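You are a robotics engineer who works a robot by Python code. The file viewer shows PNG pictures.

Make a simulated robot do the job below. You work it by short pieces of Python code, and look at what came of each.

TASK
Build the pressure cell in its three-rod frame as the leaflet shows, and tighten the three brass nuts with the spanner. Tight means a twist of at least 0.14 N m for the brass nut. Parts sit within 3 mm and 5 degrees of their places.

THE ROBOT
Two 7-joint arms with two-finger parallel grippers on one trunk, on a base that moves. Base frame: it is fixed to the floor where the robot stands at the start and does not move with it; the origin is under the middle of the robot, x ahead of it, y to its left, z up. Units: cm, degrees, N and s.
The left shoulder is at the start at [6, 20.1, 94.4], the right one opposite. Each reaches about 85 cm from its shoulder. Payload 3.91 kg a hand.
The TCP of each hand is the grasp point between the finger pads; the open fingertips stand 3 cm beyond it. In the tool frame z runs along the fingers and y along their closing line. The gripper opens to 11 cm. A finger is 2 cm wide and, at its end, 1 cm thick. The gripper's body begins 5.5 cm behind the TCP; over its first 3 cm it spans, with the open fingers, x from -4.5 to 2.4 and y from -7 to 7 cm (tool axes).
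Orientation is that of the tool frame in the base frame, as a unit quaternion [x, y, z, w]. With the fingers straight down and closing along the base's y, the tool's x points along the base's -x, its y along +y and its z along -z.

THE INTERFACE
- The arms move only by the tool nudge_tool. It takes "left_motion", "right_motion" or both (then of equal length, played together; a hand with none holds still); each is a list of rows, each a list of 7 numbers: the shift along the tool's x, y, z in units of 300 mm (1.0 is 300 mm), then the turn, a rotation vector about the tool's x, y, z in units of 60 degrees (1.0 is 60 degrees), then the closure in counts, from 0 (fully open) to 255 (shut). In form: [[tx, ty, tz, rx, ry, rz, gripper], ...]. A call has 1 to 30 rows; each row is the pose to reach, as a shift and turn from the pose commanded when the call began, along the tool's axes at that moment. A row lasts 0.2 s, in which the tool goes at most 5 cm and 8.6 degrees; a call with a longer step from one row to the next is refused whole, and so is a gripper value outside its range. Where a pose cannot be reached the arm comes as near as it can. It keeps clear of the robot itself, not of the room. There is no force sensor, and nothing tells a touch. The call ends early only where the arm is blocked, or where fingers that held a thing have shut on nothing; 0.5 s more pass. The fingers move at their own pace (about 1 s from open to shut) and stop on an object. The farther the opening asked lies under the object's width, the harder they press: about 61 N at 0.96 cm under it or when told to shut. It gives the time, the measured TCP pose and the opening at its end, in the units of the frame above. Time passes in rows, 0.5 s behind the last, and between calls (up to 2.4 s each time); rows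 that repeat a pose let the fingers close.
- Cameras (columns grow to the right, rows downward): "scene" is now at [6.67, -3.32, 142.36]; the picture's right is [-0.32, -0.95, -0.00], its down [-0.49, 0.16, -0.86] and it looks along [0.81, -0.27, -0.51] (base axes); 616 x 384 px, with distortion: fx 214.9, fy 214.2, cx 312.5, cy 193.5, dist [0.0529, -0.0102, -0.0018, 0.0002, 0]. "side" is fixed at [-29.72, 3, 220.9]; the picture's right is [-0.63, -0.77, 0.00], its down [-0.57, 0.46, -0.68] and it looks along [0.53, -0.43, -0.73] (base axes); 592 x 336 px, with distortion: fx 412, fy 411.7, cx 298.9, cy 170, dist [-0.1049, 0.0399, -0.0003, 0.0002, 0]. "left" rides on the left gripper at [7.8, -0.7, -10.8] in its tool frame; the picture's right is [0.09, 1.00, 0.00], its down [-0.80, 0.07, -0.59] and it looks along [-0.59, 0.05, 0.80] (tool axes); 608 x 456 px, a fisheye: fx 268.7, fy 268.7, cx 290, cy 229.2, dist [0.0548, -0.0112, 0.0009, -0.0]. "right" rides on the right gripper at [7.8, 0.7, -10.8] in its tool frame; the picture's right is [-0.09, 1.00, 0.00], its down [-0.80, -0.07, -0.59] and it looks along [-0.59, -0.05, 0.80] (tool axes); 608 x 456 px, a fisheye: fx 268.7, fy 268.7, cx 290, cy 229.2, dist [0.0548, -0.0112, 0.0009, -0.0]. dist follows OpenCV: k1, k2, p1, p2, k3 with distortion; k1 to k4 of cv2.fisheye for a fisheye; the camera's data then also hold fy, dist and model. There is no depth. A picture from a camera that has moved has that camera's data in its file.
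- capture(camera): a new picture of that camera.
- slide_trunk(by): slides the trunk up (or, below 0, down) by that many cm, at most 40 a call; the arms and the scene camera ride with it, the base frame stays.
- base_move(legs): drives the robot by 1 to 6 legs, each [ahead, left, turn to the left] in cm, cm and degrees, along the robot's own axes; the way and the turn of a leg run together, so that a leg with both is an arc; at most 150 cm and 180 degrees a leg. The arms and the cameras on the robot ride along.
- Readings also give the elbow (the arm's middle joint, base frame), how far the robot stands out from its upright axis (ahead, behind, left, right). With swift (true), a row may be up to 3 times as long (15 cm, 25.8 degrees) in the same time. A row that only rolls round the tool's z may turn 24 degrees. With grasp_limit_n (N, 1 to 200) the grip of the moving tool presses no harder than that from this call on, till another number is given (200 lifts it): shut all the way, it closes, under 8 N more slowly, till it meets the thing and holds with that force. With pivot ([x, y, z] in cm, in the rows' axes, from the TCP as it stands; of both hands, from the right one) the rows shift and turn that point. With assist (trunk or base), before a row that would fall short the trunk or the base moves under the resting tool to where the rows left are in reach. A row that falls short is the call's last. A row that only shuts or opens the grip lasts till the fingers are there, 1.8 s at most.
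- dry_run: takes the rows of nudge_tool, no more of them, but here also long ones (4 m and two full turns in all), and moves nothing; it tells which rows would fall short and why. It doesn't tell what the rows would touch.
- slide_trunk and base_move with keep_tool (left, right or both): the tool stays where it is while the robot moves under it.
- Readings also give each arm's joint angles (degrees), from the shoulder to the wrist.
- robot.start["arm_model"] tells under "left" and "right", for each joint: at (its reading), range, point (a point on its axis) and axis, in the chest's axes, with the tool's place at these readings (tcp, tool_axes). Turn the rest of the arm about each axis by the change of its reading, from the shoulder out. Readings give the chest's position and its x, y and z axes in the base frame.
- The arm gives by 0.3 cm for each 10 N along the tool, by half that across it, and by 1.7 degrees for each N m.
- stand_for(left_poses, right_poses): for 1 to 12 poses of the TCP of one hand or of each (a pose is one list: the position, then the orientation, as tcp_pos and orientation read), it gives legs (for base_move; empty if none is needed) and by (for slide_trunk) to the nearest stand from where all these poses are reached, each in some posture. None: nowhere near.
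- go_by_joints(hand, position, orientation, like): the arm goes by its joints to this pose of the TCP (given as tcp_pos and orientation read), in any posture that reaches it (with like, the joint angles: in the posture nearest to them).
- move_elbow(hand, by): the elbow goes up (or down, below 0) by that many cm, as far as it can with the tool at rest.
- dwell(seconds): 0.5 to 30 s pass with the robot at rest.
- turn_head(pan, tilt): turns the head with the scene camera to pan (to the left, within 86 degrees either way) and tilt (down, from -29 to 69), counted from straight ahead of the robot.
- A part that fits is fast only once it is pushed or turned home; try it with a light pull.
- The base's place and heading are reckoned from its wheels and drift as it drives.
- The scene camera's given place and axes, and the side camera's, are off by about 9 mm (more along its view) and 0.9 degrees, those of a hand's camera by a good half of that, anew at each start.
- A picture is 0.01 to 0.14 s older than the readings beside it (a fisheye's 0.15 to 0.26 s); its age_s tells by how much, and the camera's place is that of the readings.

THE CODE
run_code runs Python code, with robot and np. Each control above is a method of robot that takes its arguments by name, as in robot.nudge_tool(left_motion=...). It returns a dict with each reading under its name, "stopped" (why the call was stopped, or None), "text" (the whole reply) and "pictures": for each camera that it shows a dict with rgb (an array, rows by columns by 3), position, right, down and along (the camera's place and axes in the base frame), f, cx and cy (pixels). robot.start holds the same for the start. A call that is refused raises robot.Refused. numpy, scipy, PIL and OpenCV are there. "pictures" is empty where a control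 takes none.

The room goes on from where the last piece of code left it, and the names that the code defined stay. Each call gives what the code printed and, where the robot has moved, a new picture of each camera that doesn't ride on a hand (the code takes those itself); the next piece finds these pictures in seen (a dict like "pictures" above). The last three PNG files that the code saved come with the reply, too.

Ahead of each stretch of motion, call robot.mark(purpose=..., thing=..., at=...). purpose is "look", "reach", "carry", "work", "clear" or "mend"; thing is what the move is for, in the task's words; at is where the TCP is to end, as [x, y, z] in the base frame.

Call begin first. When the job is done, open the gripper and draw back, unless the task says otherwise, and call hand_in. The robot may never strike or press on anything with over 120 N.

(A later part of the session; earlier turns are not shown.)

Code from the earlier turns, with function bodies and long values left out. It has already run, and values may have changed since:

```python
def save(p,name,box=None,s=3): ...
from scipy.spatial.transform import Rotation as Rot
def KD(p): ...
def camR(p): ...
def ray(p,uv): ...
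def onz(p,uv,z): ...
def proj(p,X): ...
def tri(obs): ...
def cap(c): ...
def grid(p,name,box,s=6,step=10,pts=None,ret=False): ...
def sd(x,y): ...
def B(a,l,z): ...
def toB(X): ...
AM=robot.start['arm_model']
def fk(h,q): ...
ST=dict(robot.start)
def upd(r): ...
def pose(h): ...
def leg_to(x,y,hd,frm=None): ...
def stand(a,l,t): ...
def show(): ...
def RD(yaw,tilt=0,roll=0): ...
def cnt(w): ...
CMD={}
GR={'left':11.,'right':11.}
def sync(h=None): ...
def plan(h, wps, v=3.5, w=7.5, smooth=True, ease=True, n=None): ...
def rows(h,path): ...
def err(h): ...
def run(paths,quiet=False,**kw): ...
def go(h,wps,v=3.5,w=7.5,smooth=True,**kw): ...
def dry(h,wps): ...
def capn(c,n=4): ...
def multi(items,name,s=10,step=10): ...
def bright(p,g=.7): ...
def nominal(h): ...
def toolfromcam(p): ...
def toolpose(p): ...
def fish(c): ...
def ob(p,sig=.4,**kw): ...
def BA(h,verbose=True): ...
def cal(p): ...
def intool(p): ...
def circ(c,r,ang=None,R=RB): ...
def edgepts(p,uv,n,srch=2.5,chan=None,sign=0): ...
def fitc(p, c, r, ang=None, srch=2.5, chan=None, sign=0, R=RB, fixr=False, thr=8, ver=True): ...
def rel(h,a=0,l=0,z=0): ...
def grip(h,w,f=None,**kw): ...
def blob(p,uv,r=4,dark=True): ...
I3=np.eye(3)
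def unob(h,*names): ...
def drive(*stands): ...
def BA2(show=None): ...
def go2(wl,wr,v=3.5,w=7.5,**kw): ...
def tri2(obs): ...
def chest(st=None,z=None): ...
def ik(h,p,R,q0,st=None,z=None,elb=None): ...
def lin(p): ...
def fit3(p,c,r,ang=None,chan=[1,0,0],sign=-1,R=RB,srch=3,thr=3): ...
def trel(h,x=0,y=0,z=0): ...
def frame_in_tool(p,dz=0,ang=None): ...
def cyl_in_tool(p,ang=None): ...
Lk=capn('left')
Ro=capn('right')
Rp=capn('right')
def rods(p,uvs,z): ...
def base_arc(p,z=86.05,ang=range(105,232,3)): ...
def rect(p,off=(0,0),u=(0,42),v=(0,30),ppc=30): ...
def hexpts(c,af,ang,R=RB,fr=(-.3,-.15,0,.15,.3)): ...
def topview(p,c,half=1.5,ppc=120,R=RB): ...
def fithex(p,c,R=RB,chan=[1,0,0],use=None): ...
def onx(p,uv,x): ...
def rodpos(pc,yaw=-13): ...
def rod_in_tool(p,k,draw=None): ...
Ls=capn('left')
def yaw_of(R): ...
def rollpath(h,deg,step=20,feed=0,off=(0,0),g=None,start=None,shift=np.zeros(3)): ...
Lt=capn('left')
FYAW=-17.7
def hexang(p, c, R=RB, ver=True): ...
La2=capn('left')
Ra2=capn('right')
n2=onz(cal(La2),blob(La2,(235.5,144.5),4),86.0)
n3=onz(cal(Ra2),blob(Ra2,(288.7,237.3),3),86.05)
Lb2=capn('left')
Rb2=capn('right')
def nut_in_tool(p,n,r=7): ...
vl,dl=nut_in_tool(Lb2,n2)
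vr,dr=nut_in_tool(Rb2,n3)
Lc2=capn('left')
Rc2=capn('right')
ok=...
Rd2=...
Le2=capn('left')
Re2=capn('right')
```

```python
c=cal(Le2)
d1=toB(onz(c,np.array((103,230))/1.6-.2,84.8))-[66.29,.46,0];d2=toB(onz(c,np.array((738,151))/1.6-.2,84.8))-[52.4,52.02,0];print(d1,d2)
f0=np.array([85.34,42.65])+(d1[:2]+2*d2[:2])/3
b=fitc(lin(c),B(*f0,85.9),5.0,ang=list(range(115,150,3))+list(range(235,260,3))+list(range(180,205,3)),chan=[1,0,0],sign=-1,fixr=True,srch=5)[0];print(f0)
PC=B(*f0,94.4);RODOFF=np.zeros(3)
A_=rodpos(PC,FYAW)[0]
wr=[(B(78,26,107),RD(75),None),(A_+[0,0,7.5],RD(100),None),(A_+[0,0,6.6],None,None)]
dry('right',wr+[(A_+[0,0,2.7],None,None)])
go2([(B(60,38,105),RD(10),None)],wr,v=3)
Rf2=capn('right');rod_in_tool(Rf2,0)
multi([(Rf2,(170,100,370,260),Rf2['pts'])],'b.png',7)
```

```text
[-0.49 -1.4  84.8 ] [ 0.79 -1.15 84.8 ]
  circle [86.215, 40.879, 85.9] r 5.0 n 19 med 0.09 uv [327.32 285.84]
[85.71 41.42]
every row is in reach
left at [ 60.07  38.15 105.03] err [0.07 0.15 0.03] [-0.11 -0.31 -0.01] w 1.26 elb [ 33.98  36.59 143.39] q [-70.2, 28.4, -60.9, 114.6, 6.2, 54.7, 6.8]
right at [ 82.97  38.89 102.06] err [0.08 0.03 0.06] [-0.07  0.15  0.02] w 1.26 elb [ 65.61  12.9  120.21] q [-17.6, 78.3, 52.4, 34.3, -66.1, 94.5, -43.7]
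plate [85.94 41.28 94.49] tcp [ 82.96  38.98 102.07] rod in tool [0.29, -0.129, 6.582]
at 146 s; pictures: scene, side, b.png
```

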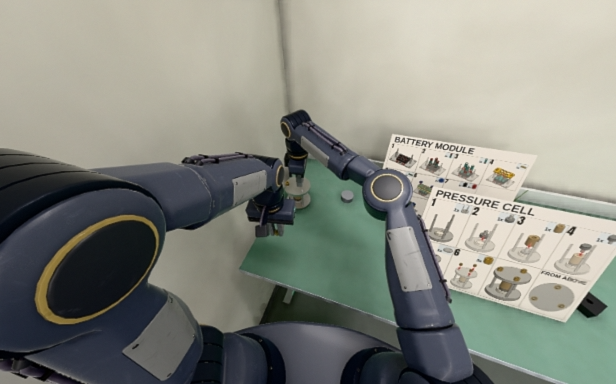

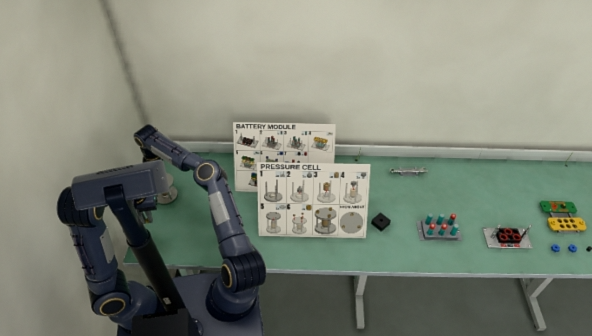

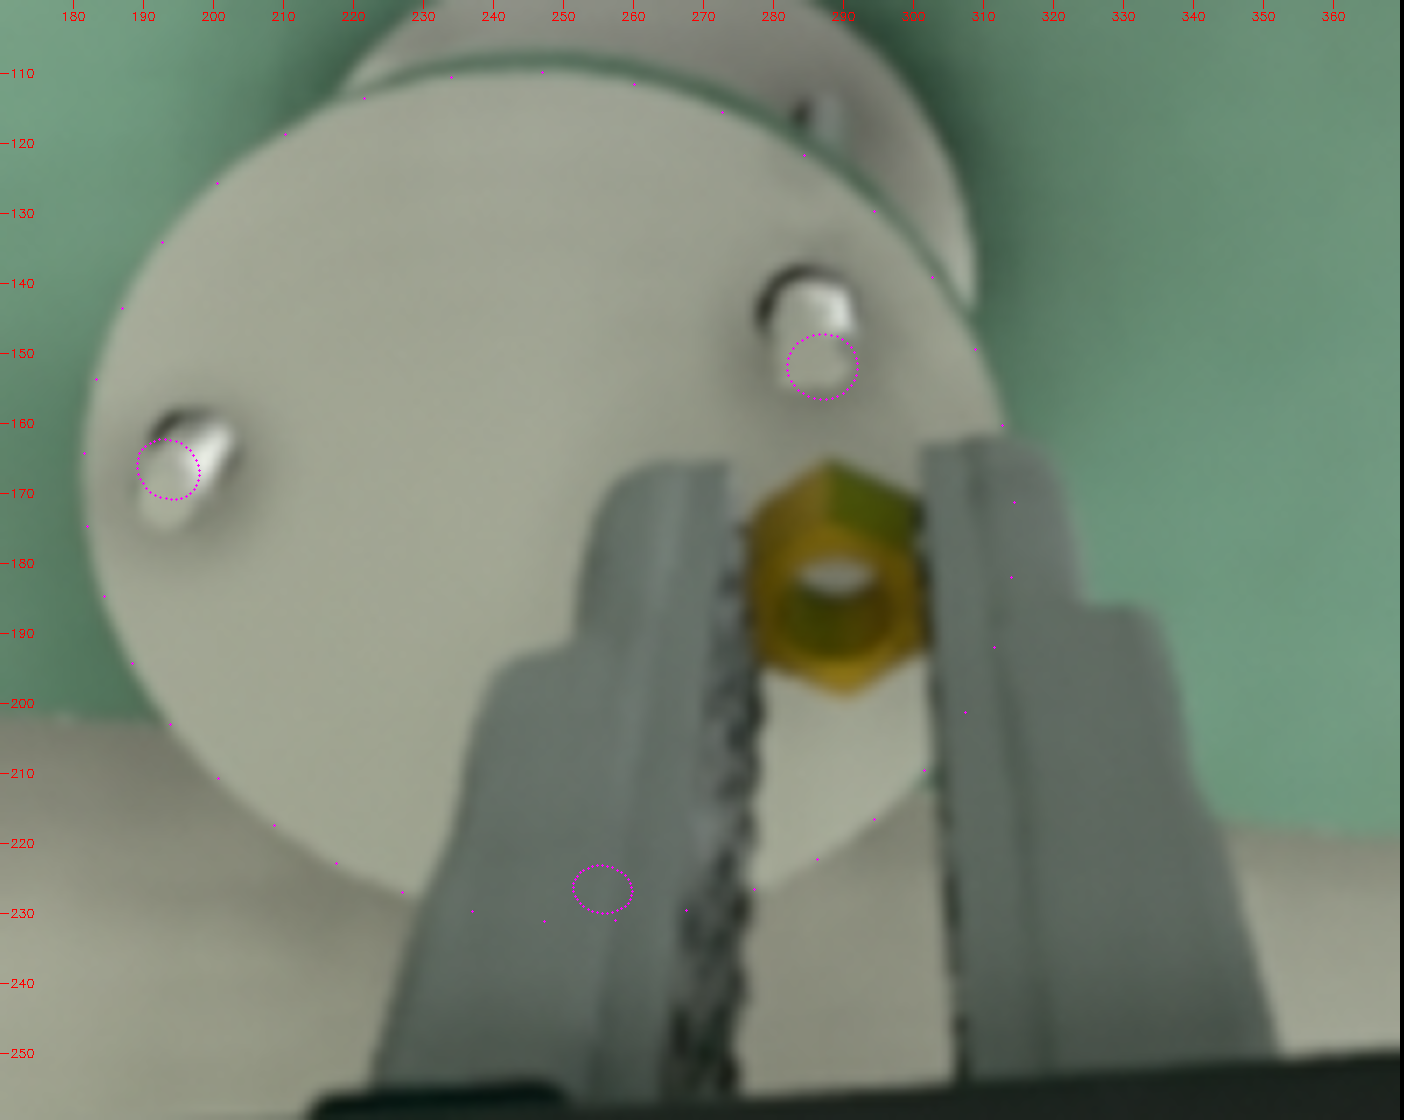

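```python
c=cal(Rf2);PC=fit3(c,PC,5.0,srch=5);t,R=toolpose(Rf2)
qa=onz(c,(286.2,151.3),PC[2]+1);qc=onz(c,(193.3,169.3),PC[2]+1)
d=toB(qc-qa);FYAW=np.degrees(np.arctan2(d[1],d[0]))-30;rp=rodpos(PC,FYAW);RODOFF=(qa-rp[0]+qc-rp[2])/2;print(FYAW,np.linalg.norm(d),toB(RODOFF),(qa-t)@R)
v=rod_in_tool(Rf2,0);nr=onz(intool(Rf2),(289,186.8),2.25);print(nr,onz(intool(Rf2),(288,164.5),3.45))
go('right',[(trel('right',v[0]-nr[0],v[1]-nr[1],1.5),None,None),(trel('right',v[0]-nr[0],v[1]-nr[1],v[2]-3.75),None,None)],v=1)
Rg2=capn('right');v=rod_in_tool(Rg2,0)
multi([(Rg2,(160,100,340,260),Rg2['pts'])],'b.png',7)
```

```text
-15.567468070010037 6.639608195011306 [-0.02  0.07  0.  ] [ 0.34 -0.18  6.58]
plate [85.94 41.28 94.49] tcp [ 82.96  38.98 102.07] rod in tool [0.338, -0.199, 6.582]
[-0.03 -0.    2.25] [0.73 0.01 3.45]
right at [83.02 38.72 99.26] err [-0.13  0.19  0.09] [-0.18  0.18  0.02] w 1.26 elb [ 66.25  12.48 118.87] q [-15.3, 80.1, 53.4, 37.1, -68.2, 91.9, -42.6]
plate [85.8  41.46 94.47] tcp [83.05 38.81 99.28] rod in tool [-0.055, -0.029, 3.815]
at 147 s; pictures: scene, side, b.png
```

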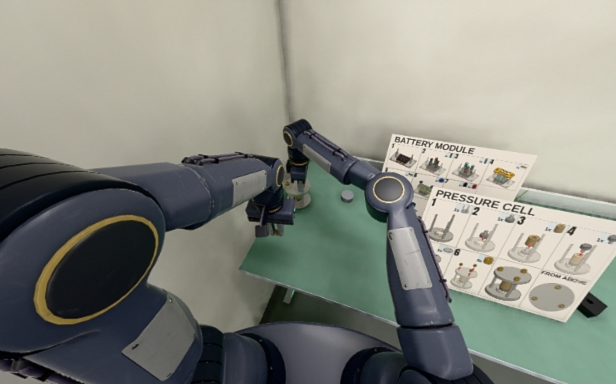

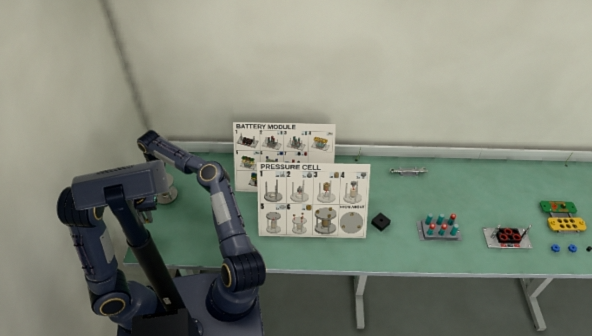

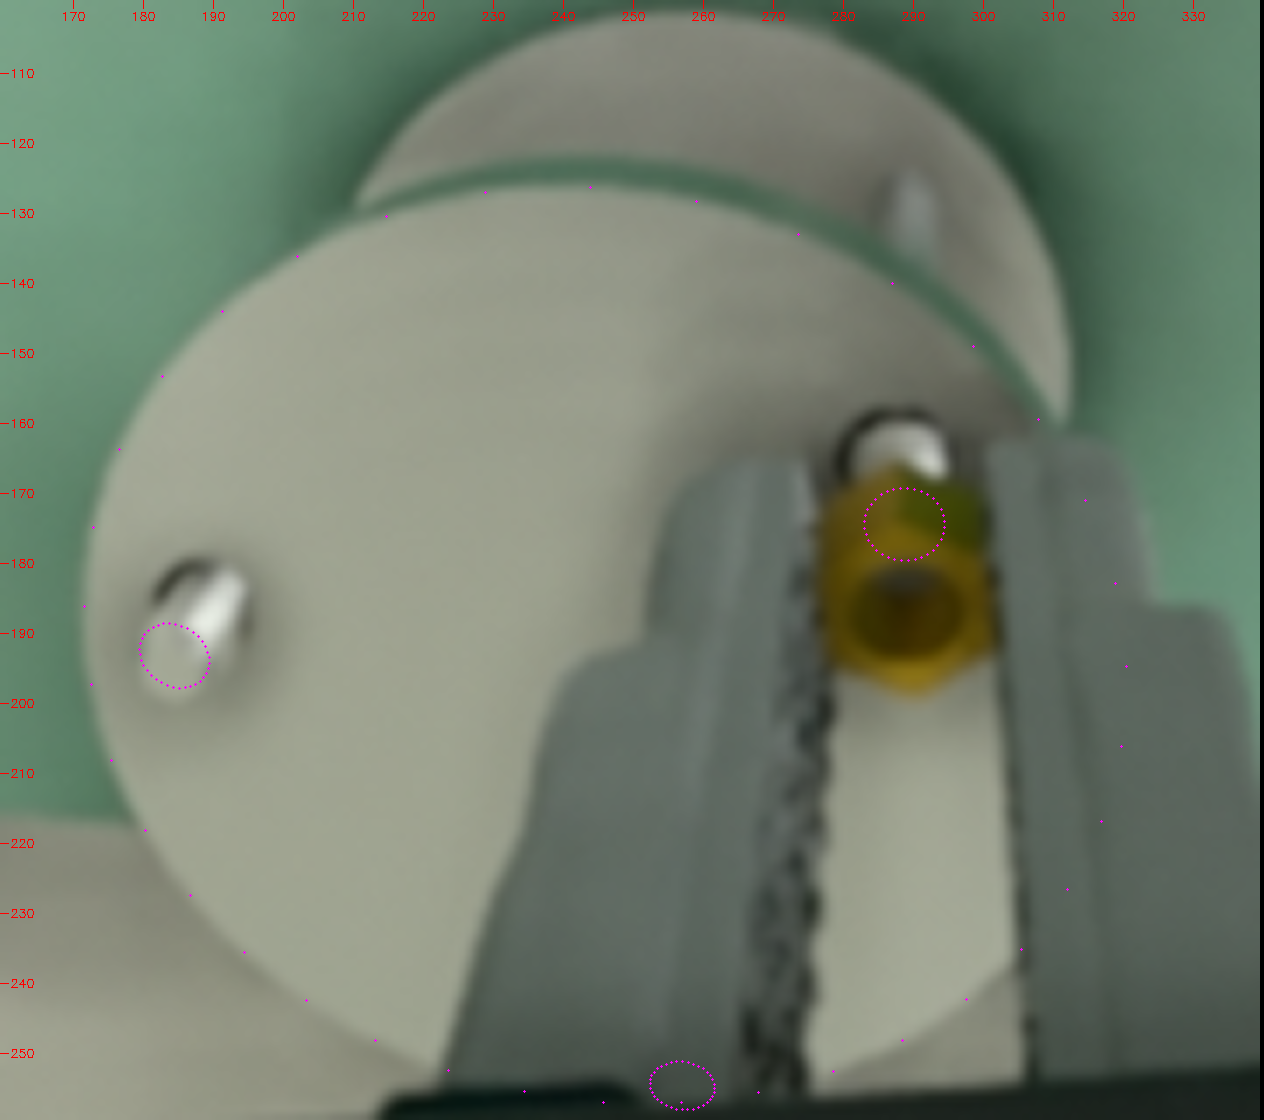

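```python
go('right',[(trel('right',-.02,-.02,.3),None,None),(trel('right',-.02,-.02,1.0),None,None)],v=.25)
Rh2=capn('right');v=rod_in_tool(Rh2,0)
multi([(Rg2,(260,145,320,210)),(Rh2,(260,145,320,210))],'b.png',9)
```

```text
right at [83.1  38.71 98.42] err [-0.07  0.16  0.25] [-0.18  0.18  0.02] w 1.26 elb [ 66.31  12.29 118.54] q [-14.8, 80.6, 53.0, 37.7, -68.3, 91.0, -42.4]
plate [85.69 41.34 94.52] tcp [83.03 38.67 98.39] rod in tool [-0.087, 0.057, 2.864]
at 148 s; pictures: scene, side, b.png
```

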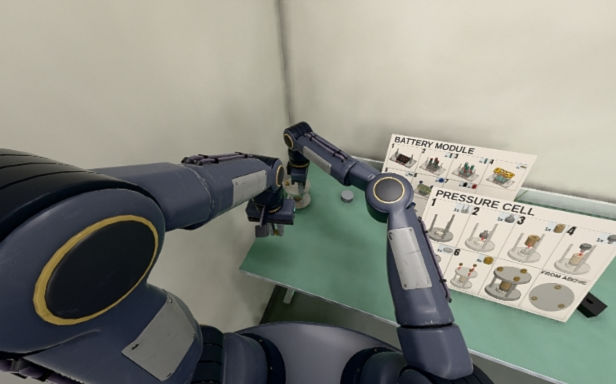

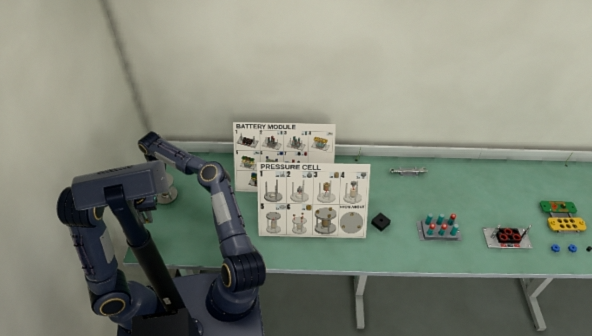

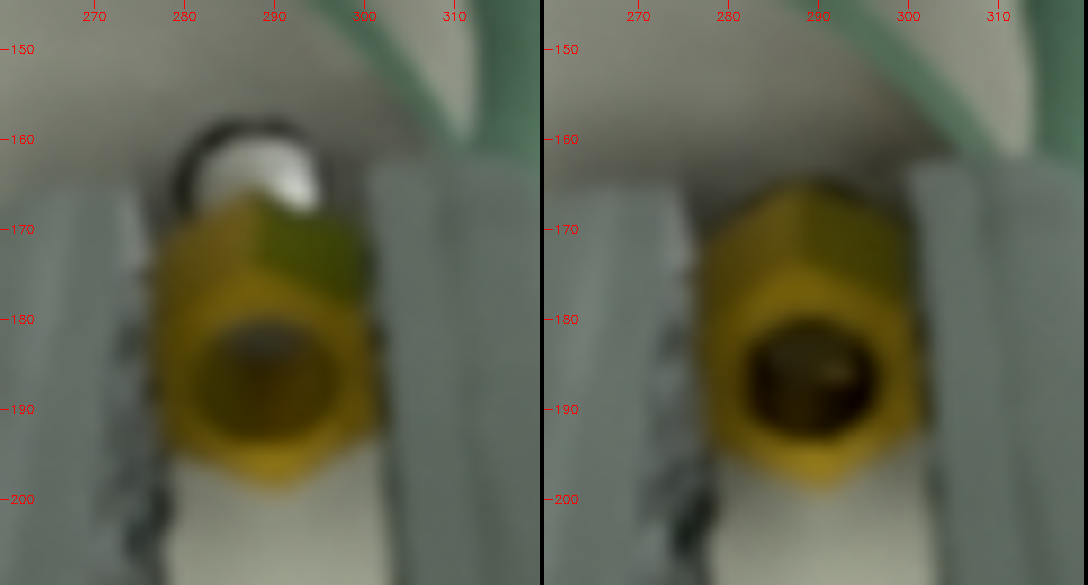

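```python
def jac(h,q):
    t,Q,_=fk(h,q);J=np.zeros((6,7))
    for i in range(7):
        d=q.copy();d[i]+=.01;t2,Q2,_=fk(h,d);J[:3,i]=(t2-t)/.01;J[3:,i]=np.degrees(Rot.from_matrix(Q2@Q.T).as_rotvec())/.01
    return J,t,Q
def sim(h,q,path,ch=None,W=np.ones(7)):
    cp,cR=ch or chest();q=np.array(q,float);out=[]
    for p,R,g in path:
        for k in range(3):
            J,t,Q=jac(h,q);e=np.r_[cR.T@(p-cp)-t,np.degrees(Rot.from_matrix(cR.T@R@Q.T).as_rotvec())]
            q=q+W*(np.linalg.pinv(J*W)@e)*(.5 if k==0 else 1)
        out.append(q.copy())
    return np.array(out)
def test(h,qa,qb):
    ta,Qa,_=fk(h,qa);tb,Qb,_=fk(h,qb);rv=Rot.from_matrix(Qa.T@Qb).as_rotvec()
    if np.linalg.norm(rv)>3 and rv[2]<0: rv=rv*(1-2*np.pi/np.linalg.norm(rv))
    path=[(ta+(tb-ta)*s,Qa@Rot.from_rotvec(rv*s).as_matrix(),0) for s in np.linspace(0,1,21)[1:]]
    print(sim(h,qa,path,(np.zeros(3),I3))[-1],qb)
test('left',Ls['q'],Lt['q']);test('left',Lk['q'],[-59.3,31.2,-39.1,108.5,0.9,54.3,-8.9]);test('right',Re2['q'],Rf2['q']);test('right',Ro['q'],Rp['q']);test('right',Ra2['q'],Rb2['q']);test('right',Rd2['q'],Re2['q'])
```

```text
[-30.26  66.65 -37.23  51.6   15.12  72.01 -31.55] [-29.9, 66.4, -36.2, 51.6, 14.1, 71.9, -31.1]
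[-59.8   31.41 -39.8  108.5    1.39  54.31  -9.35] [-59.3, 31.2, -39.1, 108.5, 0.9, 54.3, -8.9]
[-17.35  78.63  53.85  34.3  -67.48  94.91 -43.52] [-17.6, 78.3, 52.4, 34.3, -66.1, 94.5, -43.7]
[-14.32  72.48  38.89  34.8  -53.7   91.97  67.48] [-14.3, 72.5, 39.0, 34.8, -53.8, 92.0, 67.5]
[ 28.12  62.02  48.84  70.9  -65.35  75.69  -9.76] [27.9, 61.8, 48.3, 70.9, -64.9, 75.4, -9.9]
[ 38.37  23.87  68.41 107.1  -40.06  79.13  15.76] [38.2, 23.7, 68.1, 107.1, -39.9, 79.0, 15.6]
at 148 s; pictures: none, as the robot has not moved
```

```python
from scipy.spatial import cKDTree
def boxpts(x,y,z,d=1.):
    g=[np.linspace(a,b,max(2,int(np.ceil((b-a)/d))+1)) for a,b in(x,y,z)];return np.array(np.meshgrid(*g)).reshape(3,-1).T
def handpts(w):
    return {'fing':np.vstack([boxpts((-1,1),(w/2,w/2+1),(0,3)),boxpts((-1,1),(-w/2-1,-w/2),(0,3)),boxpts((-1,1),(w/2,w/2+1.6),(-5.5,0)),boxpts((-1,1),(-w/2-1.6,-w/2),(-5.5,0))]),
     'body':np.vstack([boxpts((-4.5,2.4),(-5.5,5.5),(-10,-5.5),1.5),np.array([[4*np.cos(a),4*np.sin(a),z] for a in np.arange(0,6.3,.4) for z in range(-17,-9)])]),'cam':boxpts((5,10.3),(-2.5,2.5),(-13.3,-8.8),1.2)}
def world(off):
    o=np.r_[off,0];W={}
    for n,a0,l0,l1 in(('leaf1',66.3,.5,-41.3),('leaf2',89,13.1,-28.8)):
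        W[n]=np.array([[a0+15.2*s,l,84.8+26.6*s] for s in np.linspace(0,1,25) for l in np.linspace(l0,l1,30)])+o
    W['stand']=np.array([[92.7+2.8*np.cos(a),23.65+2.8*np.sin(a),87.4] for a in np.arange(0,6.3,.3)])+o
    return W
def armgeo(h,q,p,R,w,ch=None):
    cp,cR=ch or chest();pts=toB(cp+fk(h,q)[2]@cR.T);G={k:(toB(p+v@R.T),0) for k,v in handpts(w).items()};s=np.linspace(0,1,16)[:,None]
    G['upper']=(pts[1]+(pts[3]-pts[1])*s,6.8);G['fore']=(pts[3]+(pts[5]-pts[3])*s,5.5);return G
def check(h,path,other=None,q=None,wall=None,ch=None):
    qs=sim(h,ST[h+'_joint angles'] if q is None else q,path,ch);W={k:(cKDTree(v),0) for k,v in WORLD.items()};best={}
    if other: W.update({'o_'+k:(cKDTree(v[0]),v[1]) for k,v in other.items()})
    for i,(qq,(p,R,g)) in enumerate(zip(qs,path)):
        G=armgeo(h,qq,p,R,max(g,1.3),ch)
        for k,(v,r) in G.items():
            ds={n:T.query(v)[0].min()-r-r2 for n,(T,r2) in W.items()};ds['wall']=(wall or WALL)-v[:,1].max()-r
            if k!='upper': ds['bench']=v[:,2].min()-r-84.85
            for n,d in ds.items():
                if n not in best or d<best[n][0]: best[n]=(round(float(d),1),k,i)
    print({k:v for k,v in best.items() if v[0]<8});print('  q end',qs[-1],'min',qs.min(0).round(),'max',qs.max(0).round(),'elbow',G['upper'][0][-1]);return qs[-1],G
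def geo_now(h): return armgeo(h,np.array(ST[h+'_joint angles']),*CMD[h],ST[h+'_width'])
WORLD=world((-.2,-1.4));WALL=41.35+13.9
PC=B(85.8,41.35,94.49);rp=rodpos(PC,FYAW);mid=(rp[0]+rp[2])/2+RODOFF
for psi in (85,92,100):
    RH=RD(psi,80);ph=np.r_[mid[:2],90.1]-1.3*RH[:,2]
    wr=[(rel('right',z=3.5),None,2.8),(B(82,32,101),RD(psi,35),6),(ph-7.5*RH[:,2]+[0,0,2],RD(psi,70),9.5),(ph,RH,9.5)]
    print(psi);qh,GH=check('right',plan('right',wr,2.5),geo_now('left'))
```

```text
85
{'leaf1': (-4.9, 'fore', 11), 'leaf2': (5.0, 'fore', 14), 'stand': (2.4, 'cam', 14), 'o_body': (7.3, 'fore', 0), 'bench': (-3.1, 'cam', 15)}
  q end [ 30.96 112.06  87.68  66.36 -54.69  36.87 -73.16] min [-16.  69.  53.  35. -68.  37. -73.] max [ 38. 112.  88.  82. -55.  93. -24.] elbow [64.31 -5.67 92.87]
92
{'leaf1': (-5.0, 'fore', 11), 'leaf2': (2.8, 'fore', 13), 'stand': (0.4, 'cam', 12), 'o_body': (7.3, 'fore', 0), 'bench': (-3.1, 'cam', 15)}
  q end [ 27.42 110.98  89.25  58.43 -47.94  47.13 -80.83] min [-16.  71.  53.  35. -68.  47. -81.] max [ 34. 111.  89.  76. -48.  93. -34.] elbow [65.19 -4.19 93.97]
100
{'leaf1': (-5.0, 'fore', 11), 'leaf2': (0.1, 'fore', 12), 'stand': (0.1, 'cam', 13), 'o_body': (7.3, 'fore', 0), 'bench': (-3.1, 'cam', 15)}
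  q end [ 22.   109.32  89.97  47.34 -41.82  59.32 -88.01] min [-16.  72.  53.  35. -68.  59. -88.] max [ 29. 109.  90.  70. -42.  93. -40.] elbow [66.32 -1.82 95.72]
at 148 s; pictures: none, as the robot has not moved
```

```python
def plan_from(h,start,g,wps,**kw):
    sv=CMD[h],GR[h];CMD[h]=start;GR[h]=g
    try: return plan(h,wps,**kw)
    finally: CMD[h],GR[h]=sv
def swivel(h,q,p,R,dq3,ch=None):
    q=np.array(q,float)
    for i in range(int(abs(dq3))):
        J,_,_=jac(h,q);n=np.linalg.svd(J)[2][-1];q=sim(h,q+n/n[2]*np.sign(dq3),[(p,R,0)],ch)[-1]
    return q
p1=rollpath('right',180,15,.06);q1,_=check('right',p1,geo_now('left'))
for psi,th in ((88,12),(96,12),(96,18)):
    RH=RD(psi-180,th-90);ph=np.r_[mid[:2],90.1]-1.3*RH[:,2]
    wr=[(rel('right',z=3.5),None,2.8),(B(83,32,101),RD(psi-180,-35),6),(ph-7.5*RH[:,2]+[0,0,2],RD(psi-180,-70),9.5),(ph,RH,9.5)]
    for dq in (0,-15):
        print(psi,th,dq);q2=swivel('right',q1,p1[-1][0],p1[-1][1],dq);qh,GH=check('right',plan_from('right',p1[-1][:2],2.8,wr,v=2.5),geo_now('left'),q=q2)
```

```text
{'o_body': (6.9, 'fore', 11), 'wall': (6.1, 'cam', 11)}
  q end [-17.95  78.44  40.21  36.67 -56.1   87.11 135.23] min [-18.  78.  40.  37. -67.  87. -28.] max [-15.  81.  52.  37. -56.  91. 135.] elbow [ 65.4   12.95 120.18]
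88 12 0
{'leaf1': (-5.0, 'fore', 11), 'leaf2': (4.4, 'fore', 13), 'stand': (2.0, 'body', 14), 'o_body': (7.2, 'fore', 0), 'wall': (6.1, 'cam', 0), 'bench': (2.3, 'body', 15)}
  q end [ 28.55 104.93  78.38  63.68 -39.16  36.68  99.59] min [-19.  64.  40.  35. -56.  37. 100.] max [ 35. 105.  78.  78. -39.  90. 144.] elbow [66.27 -6.2  96.79]
88 12 -15
{'leaf1': (-4.3, 'fore', 12), 'leaf2': (4.4, 'fore', 13), 'stand': (2.0, 'body', 14), 'o_body': (6.9, 'fore', 0), 'o_fore': (7.4, 'fore', 0), 'wall': (6.1, 'cam', 0), 'bench': (2.3, 'body', 15)}
  q end [ 26.89  99.39  68.87  63.68 -21.92  33.49  90.21] min [-22.  58.  25.  35. -42.  33.  90.] max [ 33.  99.  69.  78. -22.  86. 136.] elbow [67.41 -6.58 99.98]
96 12 0
{'leaf1': (-5.1, 'fore', 12), 'leaf2': (1.7, 'fore', 12), 'stand': (2.2, 'fore', 15), 'o_body': (7.2, 'fore', 0), 'wall': (6.1, 'cam', 0), 'bench': (2.3, 'body', 15)}
  q end [ 24.14 103.99  78.34  53.89 -32.2   49.16  92.04] min [-19.  66.  40.  35. -56.  49.  92.] max [ 30. 104.  78.  71. -32.  90. 138.] elbow [67.13 -4.12 98.05]
96 12 -15
{'leaf1': (-4.8, 'fore', 11), 'leaf2': (1.7, 'fore', 12), 'stand': (2.2, 'fore', 15), 'o_body': (6.9, 'fore', 0), 'o_fore': (7.4, 'fore', 0), 'wall': (6.1, 'cam', 0), 'bench': (2.3, 'body', 15)}
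  q end [ 22.38  98.5   66.73  53.89 -15.33  46.64  84.34] min [-22.  60.  25.  35. -42.  46.  84.] max [ 28.  98.  67.  71. -15.  86. 133.] elbow [ 68.17  -4.37 101.27]
96 18 0
{'leaf1': (-5.2, 'fore', 11), 'leaf2': (2.5, 'fore', 12), 'stand': (3.3, 'body', 14), 'o_body': (7.2, 'fore', 0), 'wall': (6.1, 'cam', 0), 'bench': (3.1, 'body', 15)}
  q end [ 22.83  99.95  74.43  55.5  -34.55  47.54  97.69] min [-19.  66.  40.  35. -56.  48.  98.] max [ 30. 100.  74.  71. -34.  90. 138.] elbow [ 67.93  -4.3  100.41]
96 18 -15
{'leaf1': (-4.5, 'fore', 11), 'leaf2': (2.5, 'fore', 12), 'stand': (3.3, 'body', 14), 'o_body': (6.9, 'fore', 0), 'o_fore': (7.4, 'fore', 0), 'wall': (6.1, 'cam', 0), 'bench': (3.1, 'body', 15)}
  q end [ 20.63  94.38  62.71  55.5  -17.21  44.71  89.6 ] min [-22.  60.  25.  35. -42.  45.  90.] max [ 27.  94.  63.  71. -17.  86. 133.] elbow [ 68.79  -4.27 103.83]
at 148 s; pictures: none, as the robot has not moved
```

```python
def postures(h,q,p,R,ch=None,n=60,st=3):
    out=[np.array(q,float)]
    for sg in(1,-1):
        qq=np.array(q,float);prev=None
        for i in range(n):
            J,_,_=jac(h,qq);v=np.linalg.svd(J)[2][-1];v=v*(np.sign(v[2])*sg if prev is None else np.sign(v@prev));prev=v;qq=sim(h,qq+st*v,[(p,R,0)],ch)[-1]
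            rg=np.array(AM[h]['range'])
            if (qq<rg[:,0]).any() or (qq>rg[:,1]).any(): break
            out=out+[qq] if sg==1 else [qq]+out
    return out
psi,th=92,14
RH=RD(psi-180,th-90);ph=np.r_[mid[:2],90.1]-1.3*RH[:,2]
wr=[(rel('right',z=3.5),None,2.8),(B(83,32,101),RD(psi-180,-35),6),(ph-6.5*RH[:,2]+[0,0,2],RD(psi-180,-66),9.5),(ph,RH,9.5)]
path=plan_from('right',p1[-1][:2],2.8,wr,v=2.5)
cp,cR=chest()
for q2 in postures('right',q1,*p1[-1][:2],n=50)[:51:7]:
    print('start',q2.round(),toB(cp+cR@fk('right',q2)[2][3]));check('right',path,geo_now('left'),q=q2)
```

```text
start [-45.  84. -62.  37.  44.  84. 106.] [ 55.31  24.88 121.93]
{'leaf2': (3.9, 'fore', 12), 'stand': (2.6, 'body', 13), 'o_fing': (7.9, 'fore', 0), 'o_body': (0.4, 'fore', 0), 'o_cam': (3.9, 'upper', 0), 'o_fore': (-0.5, 'fore', 1), 'wall': (6.1, 'cam', 0), 'bench': (2.5, 'body', 14)}
  q end [-14.31  81.28 -22.9   59.59  95.72  69.09  45.29] min [-46.  62. -62.  35.  43.  64.  45.] max [-14.  83. -23.  74.  96.  87. 107.] elbow [ 66.5   11.87 117.96]
start [-42.  80. -48.  37.  30.  81. 110.] [ 56.46  23.16 123.45]
{'leaf1': (6.1, 'fore', 10), 'leaf2': (3.9, 'fore', 12), 'stand': (2.6, 'body', 13), 'o_body': (1.7, 'fore', 0), 'o_cam': (6.2, 'fore', 0), 'o_fore': (0.5, 'fore', 0), 'wall': (6.1, 'cam', 0), 'bench': (2.5, 'body', 14)}
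  q end [-6.17 79.2  -6.17 59.58 80.63 60.12 45.61] min [-43.  57. -48.  35.  29.  55.  46.] max [ -6.  79.  -6.  74.  81.  84. 110.] elbow [ 68.04   7.26 117.5 ]
start [-39.  77. -34.  37.  15.  79. 114.] [ 57.83  21.28 124.4 ]
{'leaf1': (3.5, 'fore', 11), 'leaf2': (3.9, 'fore', 12), 'stand': (2.6, 'body', 13), 'o_body': (3.3, 'fore', 0), 'o_fore': (1.8, 'fore', 0), 'wall': (6.1, 'cam', 0), 'bench': (2.5, 'body', 14)}
  q end [ 2.63 79.6  11.49 59.58 62.99 51.2  49.15] min [-39.  54. -34.  35.  15.  48.  49.] max [  3.  80.  11.  74.  63.  82. 114.] elbow [ 69.14   2.68 115.53]
start [-35.  75. -20.  37.   1.  79. 119.] [ 59.35  19.35 124.75]
{'leaf1': (0.9, 'fore', 11), 'leaf2': (3.9, 'fore', 12), 'stand': (2.6, 'body', 13), 'o_body': (4.8, 'fore', 0), 'o_fore': (3.3, 'fore', 0), 'wall': (6.1, 'cam', 0), 'bench': (2.5, 'body', 14)}
  q end [10.67 82.49 28.4  59.57 42.66 43.9  56.65] min [-35.  52. -20.  35.   1.  43.  57.] max [ 11.  82.  28.  74.  43.  81. 119.] elbow [ 69.59  -1.12 112.35]
start [-31.  74.  -5.  37. -13.  79. 123.] [ 60.93  17.47 124.52]
{'leaf1': (-1.2, 'fore', 11), 'leaf2': (3.9, 'fore', 12), 'stand': (2.6, 'body', 13), 'o_body': (5.9, 'fore', 0), 'o_fore': (4.7, 'fore', 0), 'wall': (6.1, 'cam', 0), 'bench': (2.5, 'body', 14)}
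  q end [16.77 86.85 42.8  59.57 21.48 39.58 66.96] min [-31.  53.  -5.  35. -13.  39.  67.] max [ 18.  87.  43.  74.  21.  82. 123.] elbow [ 69.46  -3.64 108.74]
start [-26.  75.   9.  37. -27.  81. 128.] [ 62.49  15.74 123.7 ]
{'leaf1': (-2.6, 'fore', 12), 'leaf2': (3.9, 'fore', 12), 'stand': (2.6, 'body', 13), 'o_body': (6.4, 'fore', 0), 'o_fore': (6.1, 'fore', 0), 'wall': (6.1, 'cam', 0), 'bench': (2.5, 'body', 14)}
  q end [21.02 91.7  54.78 59.57  1.34 38.2  77.88] min [-27.  55.   9.  35. -26.  38.  78.] max [ 23.  92.  55.  74.   1.  83. 128.] elbow [ 68.94  -5.02 105.23]
start [-22.  76.  24.  37. -40.  83. 132.] [ 63.96  14.25 122.34]
{'leaf1': (-3.7, 'fore', 11), 'leaf2': (3.9, 'fore', 12), 'stand': (2.6, 'body', 13), 'o_body': (6.9, 'fore', 0), 'o_fore': (7.3, 'fore', 0), 'wall': (6.1, 'cam', 0), 'bench': (2.5, 'body', 14)}
  q end [ 23.95  96.8   65.43  59.57 -17.16  39.08  88.  ] min [-23.  59.  24.  35. -40.  39.  88.] max [ 27.  97.  65.  74. -17.  86. 134.] elbow [ 68.16  -5.57 101.9 ]
start [-18.  78.  38.  37. -54.  87. 135.] [ 65.23  13.09 120.48]
{'leaf1': (-4.1, 'fore', 11), 'leaf2': (3.9, 'fore', 12), 'stand': (2.6, 'body', 13), 'o_body': (7.2, 'fore', 0), 'wall': (6.1, 'cam', 0), 'bench': (2.5, 'body', 14)}
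  q end [ 25.88 102.19  75.67  59.57 -34.01  41.76  96.61] min [-19.  64.  38.  35. -54.  42.  97.] max [ 30. 102.  76.  74. -34.  89. 139.] elbow [67.17 -5.43 98.68]
at 148 s; pictures: none, as the robot has not moved
```

```python
A_=rp[0]+RODOFF
def holdpath(psi,th,start,A_,z=90.0):
    RH=RD(psi-180,th-90);ph=np.r_[A_[:2],z]-2.1*RH[:,2];f=B(np.cos(np.radians(psi)),np.sin(np.radians(psi)),0)
    return [(start+[0,0,3.5],None,2.8),(np.r_[A_[:2],101]-6*f,RD(psi-160,-35),2.4),(ph-6.5*RH[:,2]+[0,0,2],RD(psi-180,-68),2.4),(ph,RH,2.4)]
for psi in (35,45,55):
  for deg in (180,210):
    p1=rollpath('right',deg,15,.06);q1=sim('right',ST['right_joint angles'],p1)[-1]
    print(psi,deg);qh,GH=check('right',plan_from('right',p1[-1][:2],2.8,holdpath(psi,10,CMD['right'][0],A_),v=2.5),geo_now('left'),q=q1)
```

```text
35 180
{'leaf1': (5.9, 'upper', 18), 'o_fing': (6.3, 'body', 14), 'o_body': (4.0, 'fore', 10), 'o_fore': (7.6, 'fore', 8), 'wall': (6.1, 'cam', 0), 'bench': (2.0, 'body', 18)}
  q end [   2.71   81.35   28.94   98.81 -186.69   65.37  311.13] min [ -19.   46.   15.   35. -187.   15.  135.] max [  3.  81.  43. 114. -54.  90. 311.] elbow [ 69.25   3.   114.56]
35 210
{'leaf1': (6.4, 'upper', 15), 'o_fing': (6.3, 'body', 11), 'o_body': (4.0, 'fore', 7), 'o_fore': (7.3, 'fore', 5), 'wall': (6.2, 'cam', 0), 'bench': (2.0, 'body', 15)}
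  q end [   1.61   80.77   27.6    98.81 -186.26   65.52  312.59] min [ -19.   47.   18.   35. -186.   19.  164.] max [  2.  81.  40. 114. -53.  88. 313.] elbow [ 69.12   3.47 115.1 ]
45 180
{'o_body': (5.3, 'fore', 17), 'o_cam': (7.0, 'fore', 12), 'o_upper': (7.9, 'upper', 12), 'o_fore': (4.6, 'upper', 17), 'wall': (6.1, 'cam', 0), 'bench': (2.0, 'body', 17)}
  q end [ 502.51  -78.07  694.18  261.3  -547.13  294.1   549.85] min [ -22.  -78.   -0.   35. -578.    0.  135.] max [503.  78. 694. 261. -53. 390. 552.] elbow [ 58.45  21.03 123.77]
45 210
{'leaf1': (0.9, 'upper', 15), 'o_body': (6.2, 'body', 7), 'wall': (6.2, 'cam', 0), 'bench': (2.0, 'body', 15)}
  q end [  23.42   92.01   49.23   98.7  -198.78   46.85  288.13] min [ -19.   45.   22.   35. -199.   11.  164.] max [ 23.  92.  49. 114. -52.  88. 288.] elbow [ 68.63  -6.27 104.61]
55 180
{'o_body': (7.2, 'fore', 0), 'wall': (6.1, 'cam', 0), 'bench': (2.0, 'body', 16)}
  q end [-18.67  72.63  -9.54  96.34 -29.35 -60.53 179.14] min [-22.  48. -12.  35. -68. -61. 135.] max [ 10.  78.  48. 111. -29.  90. 196.] elbow [ 64.67  11.76 123.34]
55 210
{'o_body': (7.2, 'fore', 0), 'wall': (6.2, 'cam', 0), 'bench': (2.0, 'body', 15)}
  q end [-16.98  72.39  -7.45  96.34 -29.9  -59.66 177.38] min [-20.  47. -10.  35. -71. -60. 164.] max [ 11.  77.  49. 111. -30.  88. 196.] elbow [ 65.09  10.92 123.15]
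at 148 s; pictures: none, as the robot has not moved
```

```python
p1=rollpath('right',180,15,.06);q1=sim('right',ST['right_joint angles'],p1)[-1]
ps_=postures('right',q1,*p1[-1][:2],n=28)[:29:14]
for psi in (62,68,75):
  for q2 in ps_:
    print(psi,q2[2].round());qh,GH=check('right',plan_from('right',p1[-1][:2],2.8,holdpath(psi,10,CMD['right'][0],A_),v=1.5,w=4),geo_now('left'),q=q2)
```

```text
62 -17.0
{'leaf1': (-1.2, 'fore', 27), 'stand': (7.8, 'body', 26), 'o_body': (5.0, 'fore', 0), 'o_fore': (3.4, 'fore', 1), 'wall': (6.1, 'cam', 0), 'bench': (2.0, 'body', 27)}
  q end [ 36.43 101.46  64.48  93.39  -6.96 -14.42  75.7 ] min [-35.  47. -18.  35.  -7. -20.  76.] max [ 36. 101.  64. 107.  31.  82. 120.] elbow [ 65.13 -11.    97.28]
62 11.0
{'leaf1': (-0.0, 'fore', 27), 'stand': (7.8, 'body', 26), 'o_body': (6.3, 'fore', 0), 'o_fore': (6.1, 'fore', 1), 'wall': (6.1, 'cam', 0), 'bench': (2.0, 'body', 27)}
  q end [ 28.26  88.84  49.69  93.39 -40.29 -21.57 125.3 ] min [-27.  50.  11.  35. -40. -23. 125.] max [ 28.  89.  50. 107. -12.  84. 136.] elbow [ 68.    -9.51 105.49]
62 40.0
{'leaf1': (6.7, 'fore', 27), 'stand': (7.8, 'body', 26), 'o_body': (7.1, 'fore', 0), 'wall': (6.1, 'cam', 0), 'bench': (2.0, 'body', 27)}
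  q end [  3.86  73.18  15.39  93.39 -48.09 -44.61 166.56] min [-19.  53.  13.  35. -61. -45. 134.] max [ 17.  78.  51. 107. -44.  90. 178.] elbow [ 68.58   0.66 118.77]
68 -17.0
{'leaf1': (-2.1, 'fore', 27), 'stand': (6.7, 'body', 27), 'o_body': (4.9, 'fore', 0), 'o_fore': (3.4, 'fore', 1), 'wall': (6.1, 'cam', 0), 'bench': (2.0, 'body', 27)}
  q end [ 36.54 100.25  64.9   90.06  11.45  -4.96  57.45] min [-35.  49. -18.  35.  -1.  -9.  57.] max [ 37. 100.  65. 103.  35.  82. 120.] elbow [ 65.26 -11.35  97.89]
68 11.0
{'leaf1': (-1.9, 'fore', 27), 'stand': (6.7, 'body', 27), 'o_body': (6.3, 'fore', 0), 'o_fore': (6.1, 'fore', 1), 'wall': (6.1, 'cam', 0), 'bench': (2.0, 'body', 27)}
  q end [ 34.73  96.74  60.9   90.06 -30.86  -5.73 103.87] min [-27.  52.  11.  35. -31.  -9. 104.] max [ 35.  97.  61. 103. -10.  84. 131.] elbow [ 66.12 -11.25 100.05]
68 40.0
{'leaf1': (0.5, 'fore', 27), 'stand': (6.7, 'body', 27), 'o_body': (7.1, 'fore', 0), 'wall': (6.1, 'cam', 0), 'bench': (2.0, 'body', 27)}
  q end [ 23.12  82.43  40.62  90.06 -66.73 -22.66 159.36] min [-19.  62.  37.  35. -67. -23. 134.] max [ 24.  82.  54. 103. -48.  90. 160.] elbow [ 68.77  -7.95 110.  ]
75 -17.0
{'leaf1': (-2.5, 'fore', 26), 'stand': (5.2, 'body', 26), 'o_body': (5.0, 'fore', 0), 'o_fore': (3.4, 'fore', 1), 'wall': (6.1, 'cam', 0), 'bench': (2.0, 'body', 26)}
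  q end [32.74 93.34 57.98 85.27 32.92  7.48 42.86] min [-35.  51. -18.  35.  -1.   5.  43.] max [ 33.  93.  58.  97.  41.  82. 120.] elbow [ 66.88 -10.96 102.22]
75 11.0
{'leaf1': (-2.9, 'fore', 26), 'stand': (5.2, 'body', 26), 'o_body': (6.3, 'fore', 0), 'o_fore': (6.1, 'fore', 1), 'wall': (6.1, 'cam', 0), 'bench': (2.0, 'body', 26)}
  q end [ 35.19  97.69  63.59  85.27 -16.79   6.66  87.42] min [-27.  55.  11.  35. -28.   4.  87.] max [ 35.  98.  64.  97.  -6.  84. 129.] elbow [ 65.91 -11.26  99.46]
75 40.0
{'leaf1': (-3.0, 'fore', 26), 'stand': (5.2, 'body', 26), 'o_body': (7.1, 'fore', 0), 'wall': (6.1, 'cam', 0), 'bench': (2.0, 'body', 26)}
  q end [ 37.56 103.15  70.12  85.27 -57.38  10.73 121.86] min [-19.  65.  40.  35. -57.   7. 122.] max [ 38. 103.  70.  97. -45.  90. 140.] elbow [ 64.58 -11.15  96.22]
at 148 s; pictures: none, as the robot has not moved
```

```python
def checkq(h,qs,g,other=None,extra={},ch=None):
    cp,cR=ch or chest();W={k:(cKDTree(v),0) for k,v in {**WORLD,**extra}.items()};best={};tc=[]
    if other: W.update({'o_'+k:(cKDTree(v[0]),v[1]) for k,v in other.items()})
    for i,qq in enumerate(qs):
        t,Q,_=fk(h,qq);G=armgeo(h,qq,cp+cR@t,cR@Q,g,ch);tc.append(toB(cp+cR@t))
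        for k,(v,r) in G.items():
            ds={n:T.query(v)[0].min()-r-r2 for n,(T,r2) in W.items()};ds['wall']=WALL-v[:,1].max()-r
            if k!='upper': ds['bench']=v[:,2].min()-r-84.85
            for n,d in ds.items():
                if n not in best or d<best[n][0]: best[n]=(round(float(d),1),k,i)
    print({k:v for k,v in best.items() if v[0]<8});return np.array(tc)
def framepts(): return toB(np.vstack([circ(np.r_[PC[:2],z],r) for z in(86,90,94.5,96) for r in(2,4.6)]))
psi,th=62,10
RH=RD(psi-180,th-90);ph=np.r_[A_[:2],90.0]-2.1*RH[:,2];Rpre=RD(psi-180,-72);ppre=ph-6.5*RH[:,2]+[0,0,3]
qe=ik('right',ph,RH,np.array([3.9,73,15,93,-48,-45,166.]))[0];print(qe)
back=plan_from('right',(ph,RH),2.4,[(ppre,Rpre,None)],v=1);qpre=sim('right',qe,back)[-1];print(qpre)
upw=[(p1[-1][0]+[0,0,3.5],None,2.8),(p1[-1][0]+B(-3,-5,7),None,2.4)]
up=plan_from('right',p1[-1][:2],2.8,upw);qu=sim('right',q1,up)[-1];print(qu)
print(checkq('right',np.linspace(qu,qpre,13),2.4,geo_now('left'),{'frame':framepts()}))
_,GH=check('right',plan_from('right',(ppre,Rpre),2.4,[(ph,RH,None)],v=1),geo_now('left'),q=qpre)
for k,y0,dg in((2,175,240),(0,175,240),(1,160,180)):
    pa=plan('left',[(rp[k]+B(-8,0,9),RD(y0/2),None),(rp[k]+[0,0,7],RD(y0),None),(rp[k]+[0,0,2.4],None,None)]);pa+=rollpath('left',dg,15,start=pa[-1][:2],g=2.4);check('left',pa,GH)
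```

```text
[  3.8   73.16  15.31  93.39 -48.07 -44.66 166.62]
[  5.43  57.75  14.07 108.3  -45.44 -38.3  167.44]
[-12.06  64.09  42.98  54.66 -53.1   88.59 140.63]
{'frame': (0.0, 'fing', 5), 'bench': (5.8, 'fing', 9)}
[[ 80.16  33.55 105.11]
 [ 81.12  34.72 102.92]
 [ 81.84  35.72 100.92]
 [ 82.31  36.52  99.13]
 [ 82.55  37.09  97.55]
 [ 82.56  37.41  96.21]
 [ 82.38  37.46  95.12]
 [ 82.04  37.22  94.31]
 [ 81.57  36.67  93.78]
 [ 81.01  35.81  93.53]
 [ 80.4   34.63  93.58]
 [ 79.75  33.12  93.9 ]
 [ 79.08  31.27  94.49]]
{'leaf1': (6.7, 'fore', 8), 'stand': (7.8, 'body', 7), 'bench': (2.0, 'body', 8)}
  q end [  3.82  73.17  15.33  93.39 -48.08 -44.65 166.61] min [  4.  59.  14.  93. -48. -45. 166.] max [  5.  73.  15. 107. -45. -39. 167.] elbow [ 68.57   0.68 118.78]
{'o_fing': (4.5, 'fing', 39), 'o_cam': (5.5, 'cam', 33), 'wall': (4.5, 'cam', 40)}
  q end [-23.97  73.79 -44.26  35.94  22.52  80.22 -73.04] min [-68.  31. -73.  33.   8.  56. -73.] max [-24.  81. -44. 112.  50.  90. 161.] elbow [ 59.03  36.03 123.68]
{'o_fing': (3.4, 'fing', 26), 'o_body': (4.8, 'fing', 39), 'o_cam': (2.3, 'body', 40), 'wall': (6.2, 'cam', 40)}
  q end [-29.88  60.25 -33.51  62.8    9.77  66.02 -69.64] min [-69.  30. -78.  61.   8.  56. -70.] max [-30.  78. -34. 113.  53.  83. 151.] elbow [ 54.66  36.38 131.06]
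{'o_fing': (5.0, 'fing', 24), 'o_cam': (6.7, 'cam', 28), 'wall': (3.1, 'body', 17)}
  q end [-25.86  64.12 -43.88  55.52  19.66  70.68 -35.21] min [-68.  30. -75.  54.   8.  56. -35.] max [-26.  76. -44. 112.  50.  83. 133.] elbow [ 56.44  37.31 128.7 ]
at 148 s; pictures: none, as the robot has not moved
```

```python
robot.mark(purpose='work',thing='second brass nut',at=CMD['right'][0].tolist())
run({'right':rollpath('right',180,15,.03,(-.03,0))})
Ri2=capn('right')
robot.mark(purpose='reach',thing='near rod of the three-rod frame, to steady it',at=ph.tolist())
p=rel('right',z=.12);R=CMD['right'][1]
run({'right':[(p,R,0),(p,R,2.6),(p,R,2.6)]})
Rj2=capn('right');rod_in_tool(Rj2,0)
go('right',[(rel('right',z=3.5),None,None),(B(79,30,108),None,None)],v=2.5)
multi([(Rj2,(220,50,440,240),Rj2['pts'])],'b.png',6)
Rpre=RD(psi-180,-72);ppre=ph-9*RH[:,2]+[0,0,6]
back=plan_from('right',(ph,RH),2.4,[(ph-5*RH[:,2]+[0,0,.5],None,None),(ppre,Rpre,None)],v=1);qpre=sim('right',qe,back)[-1];print(qpre)
print(checkq('right',np.linspace(ST['right_joint angles'],qpre,9),2.6,geo_now('left'),{'frame':framepts()}))
```

```text
right at [83.05 38.49 98.19] err [-0.11 -0.12  0.05] [-0.39  0.26 -0.13] w 1.26 elb [ 65.42  13.02 120.53] q [-17.8, 77.9, 39.9, 37.3, -55.8, 87.5, 135.4]
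right at [83.08 38.63 98.22] err [-0.07  0.02 -0.04] [-0.18  0.18 -0.13] w 2.67 elb [ 65.39  13.15 120.52] q [-17.8, 77.7, 39.9, 37.7, -55.8, 87.0, 135.7]
plate [85.76 41.14 94.47] tcp [83.04 38.74 98.28] rod in tool [-0.185, -0.041, 2.819]
right at [ 78.93  30.17 107.99] err [-0.07  0.17 -0.01] [-0.07  0.15 -0.13] w 2.67 elb [ 63.73   2.96 129.32] q [-8.1, 56.5, 44.0, 62.7, -50.4, 88.8, 141.3]
[  7.19  50.36  15.12 113.74 -47.04 -36.98 170.05]
{'frame': (1.2, 'fing', 5), 'o_body': (7.9, 'body', 0)}
[[ 78.87  29.87 108.23]
 [ 80.28  31.53 104.99]
 [ 81.19  32.79 102.21]
 [ 81.58  33.61  99.94]
 [ 81.47  33.91  98.24]
 [ 80.95  33.65  97.17]
 [ 80.12  32.79  96.76]
 [ 79.08  31.28  97.02]
 [ 77.93  29.1   97.93]]
at 154 s; pictures: scene, side, b.png
```

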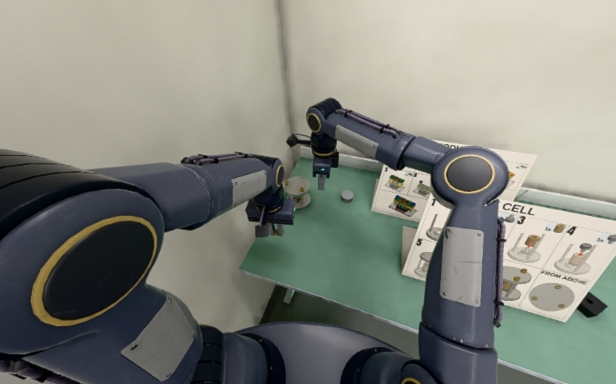

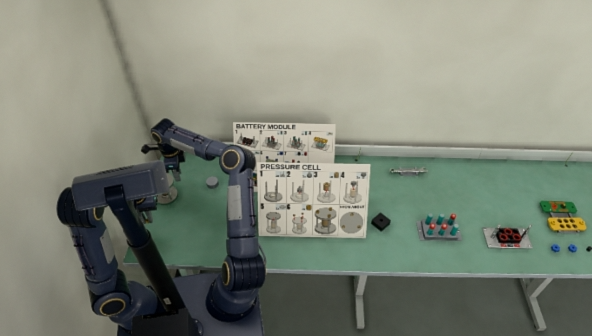

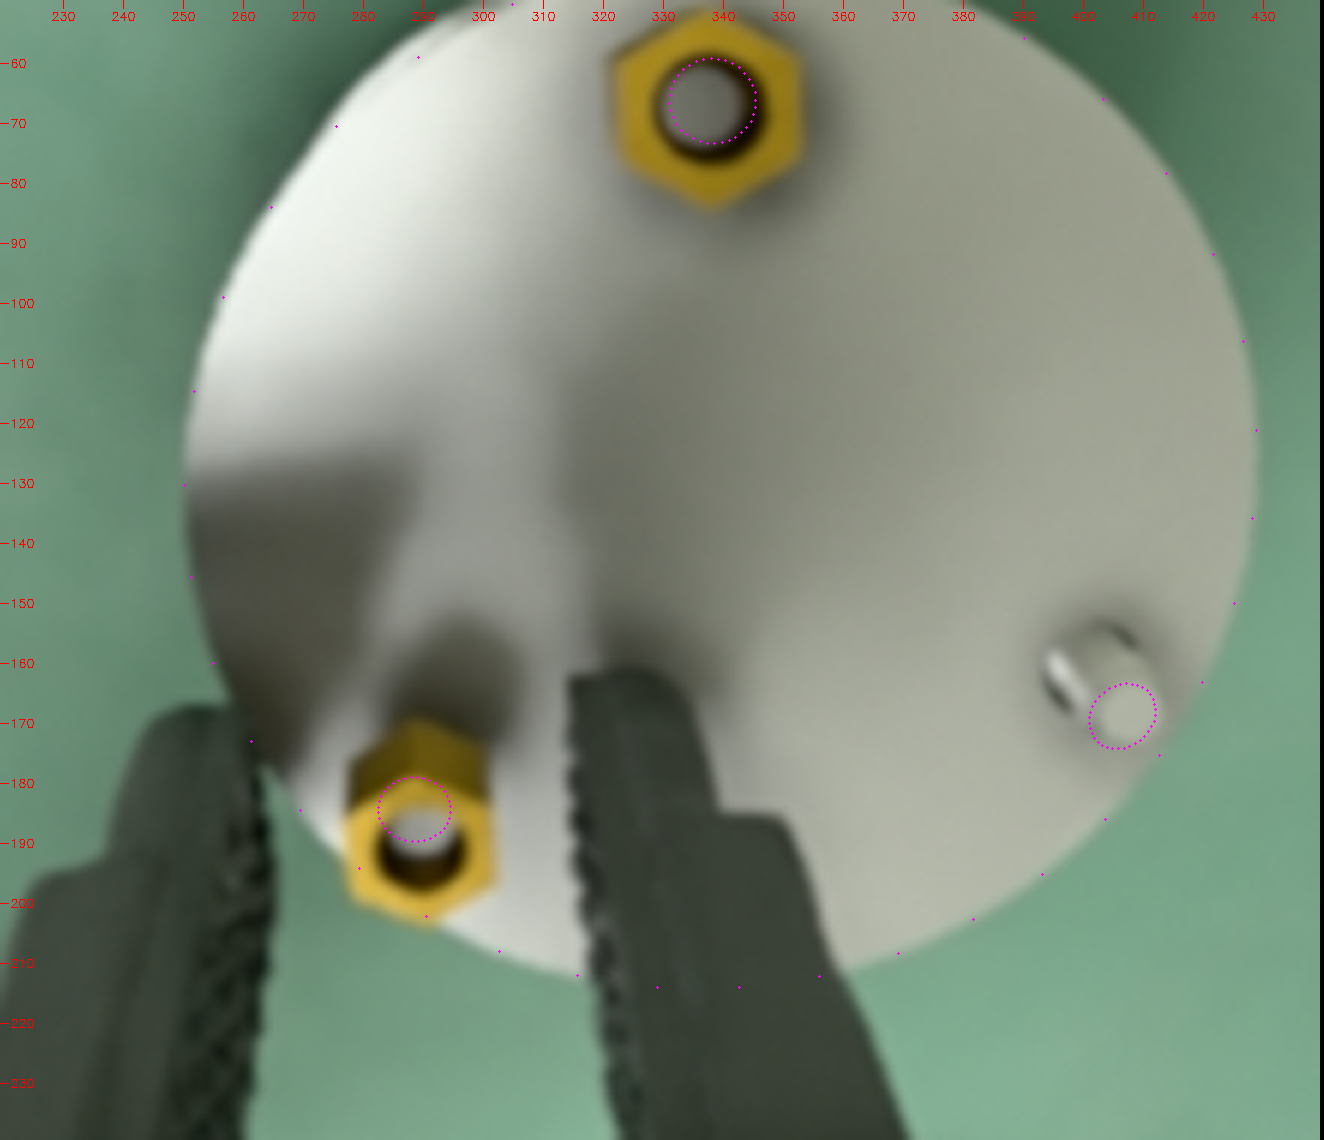

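```python
PC=B(85.78,41.25,94.48);A_=B(83.05,38.62,95.48)
ph=np.r_[A_[:2],90.0]-2.1*RH[:,2];ppre=ph-12.5*RH[:,2]+[0,0,6.5]
back=plan_from('right',(ph,RH),2.4,[(ph-6*RH[:,2]+[0,0,.5],None,None),(ppre,Rpre,None)],v=1);qpre=sim('right',qe,back)[-1];print(qpre)
tc=checkq('right',np.linspace(ST['right_joint angles'],qpre,13),2.6,geo_now('left'),{'frame':framepts()})
_,GH=check('right',plan_from('right',(ppre,Rpre),2.4,[(ph-6*RH[:,2]+[0,0,.5],RH,None),(ph,RH,None)],v=1),geo_now('left'),q=qpre)
```

```text
[ 10.86  45.34  14.86 119.31 -51.   -38.38 172.01]
{'leaf1': (7.9, 'fore', 12), 'frame': (3.1, 'fing', 6), 'o_body': (7.9, 'body', 0)}
{'leaf1': (5.7, 'fore', 9), 'stand': (7.7, 'body', 13), 'bench': (2.0, 'body', 16)}
  q end [  3.97  73.18  15.24  93.48 -48.26 -44.78 166.66] min [  4.  47.  14.  93. -51. -49. 165.] max [ 11.  73.  15. 119. -48. -39. 171.] elbow [ 68.59   0.6  118.83]
at 154 s; pictures: none, as the robot has not moved
```

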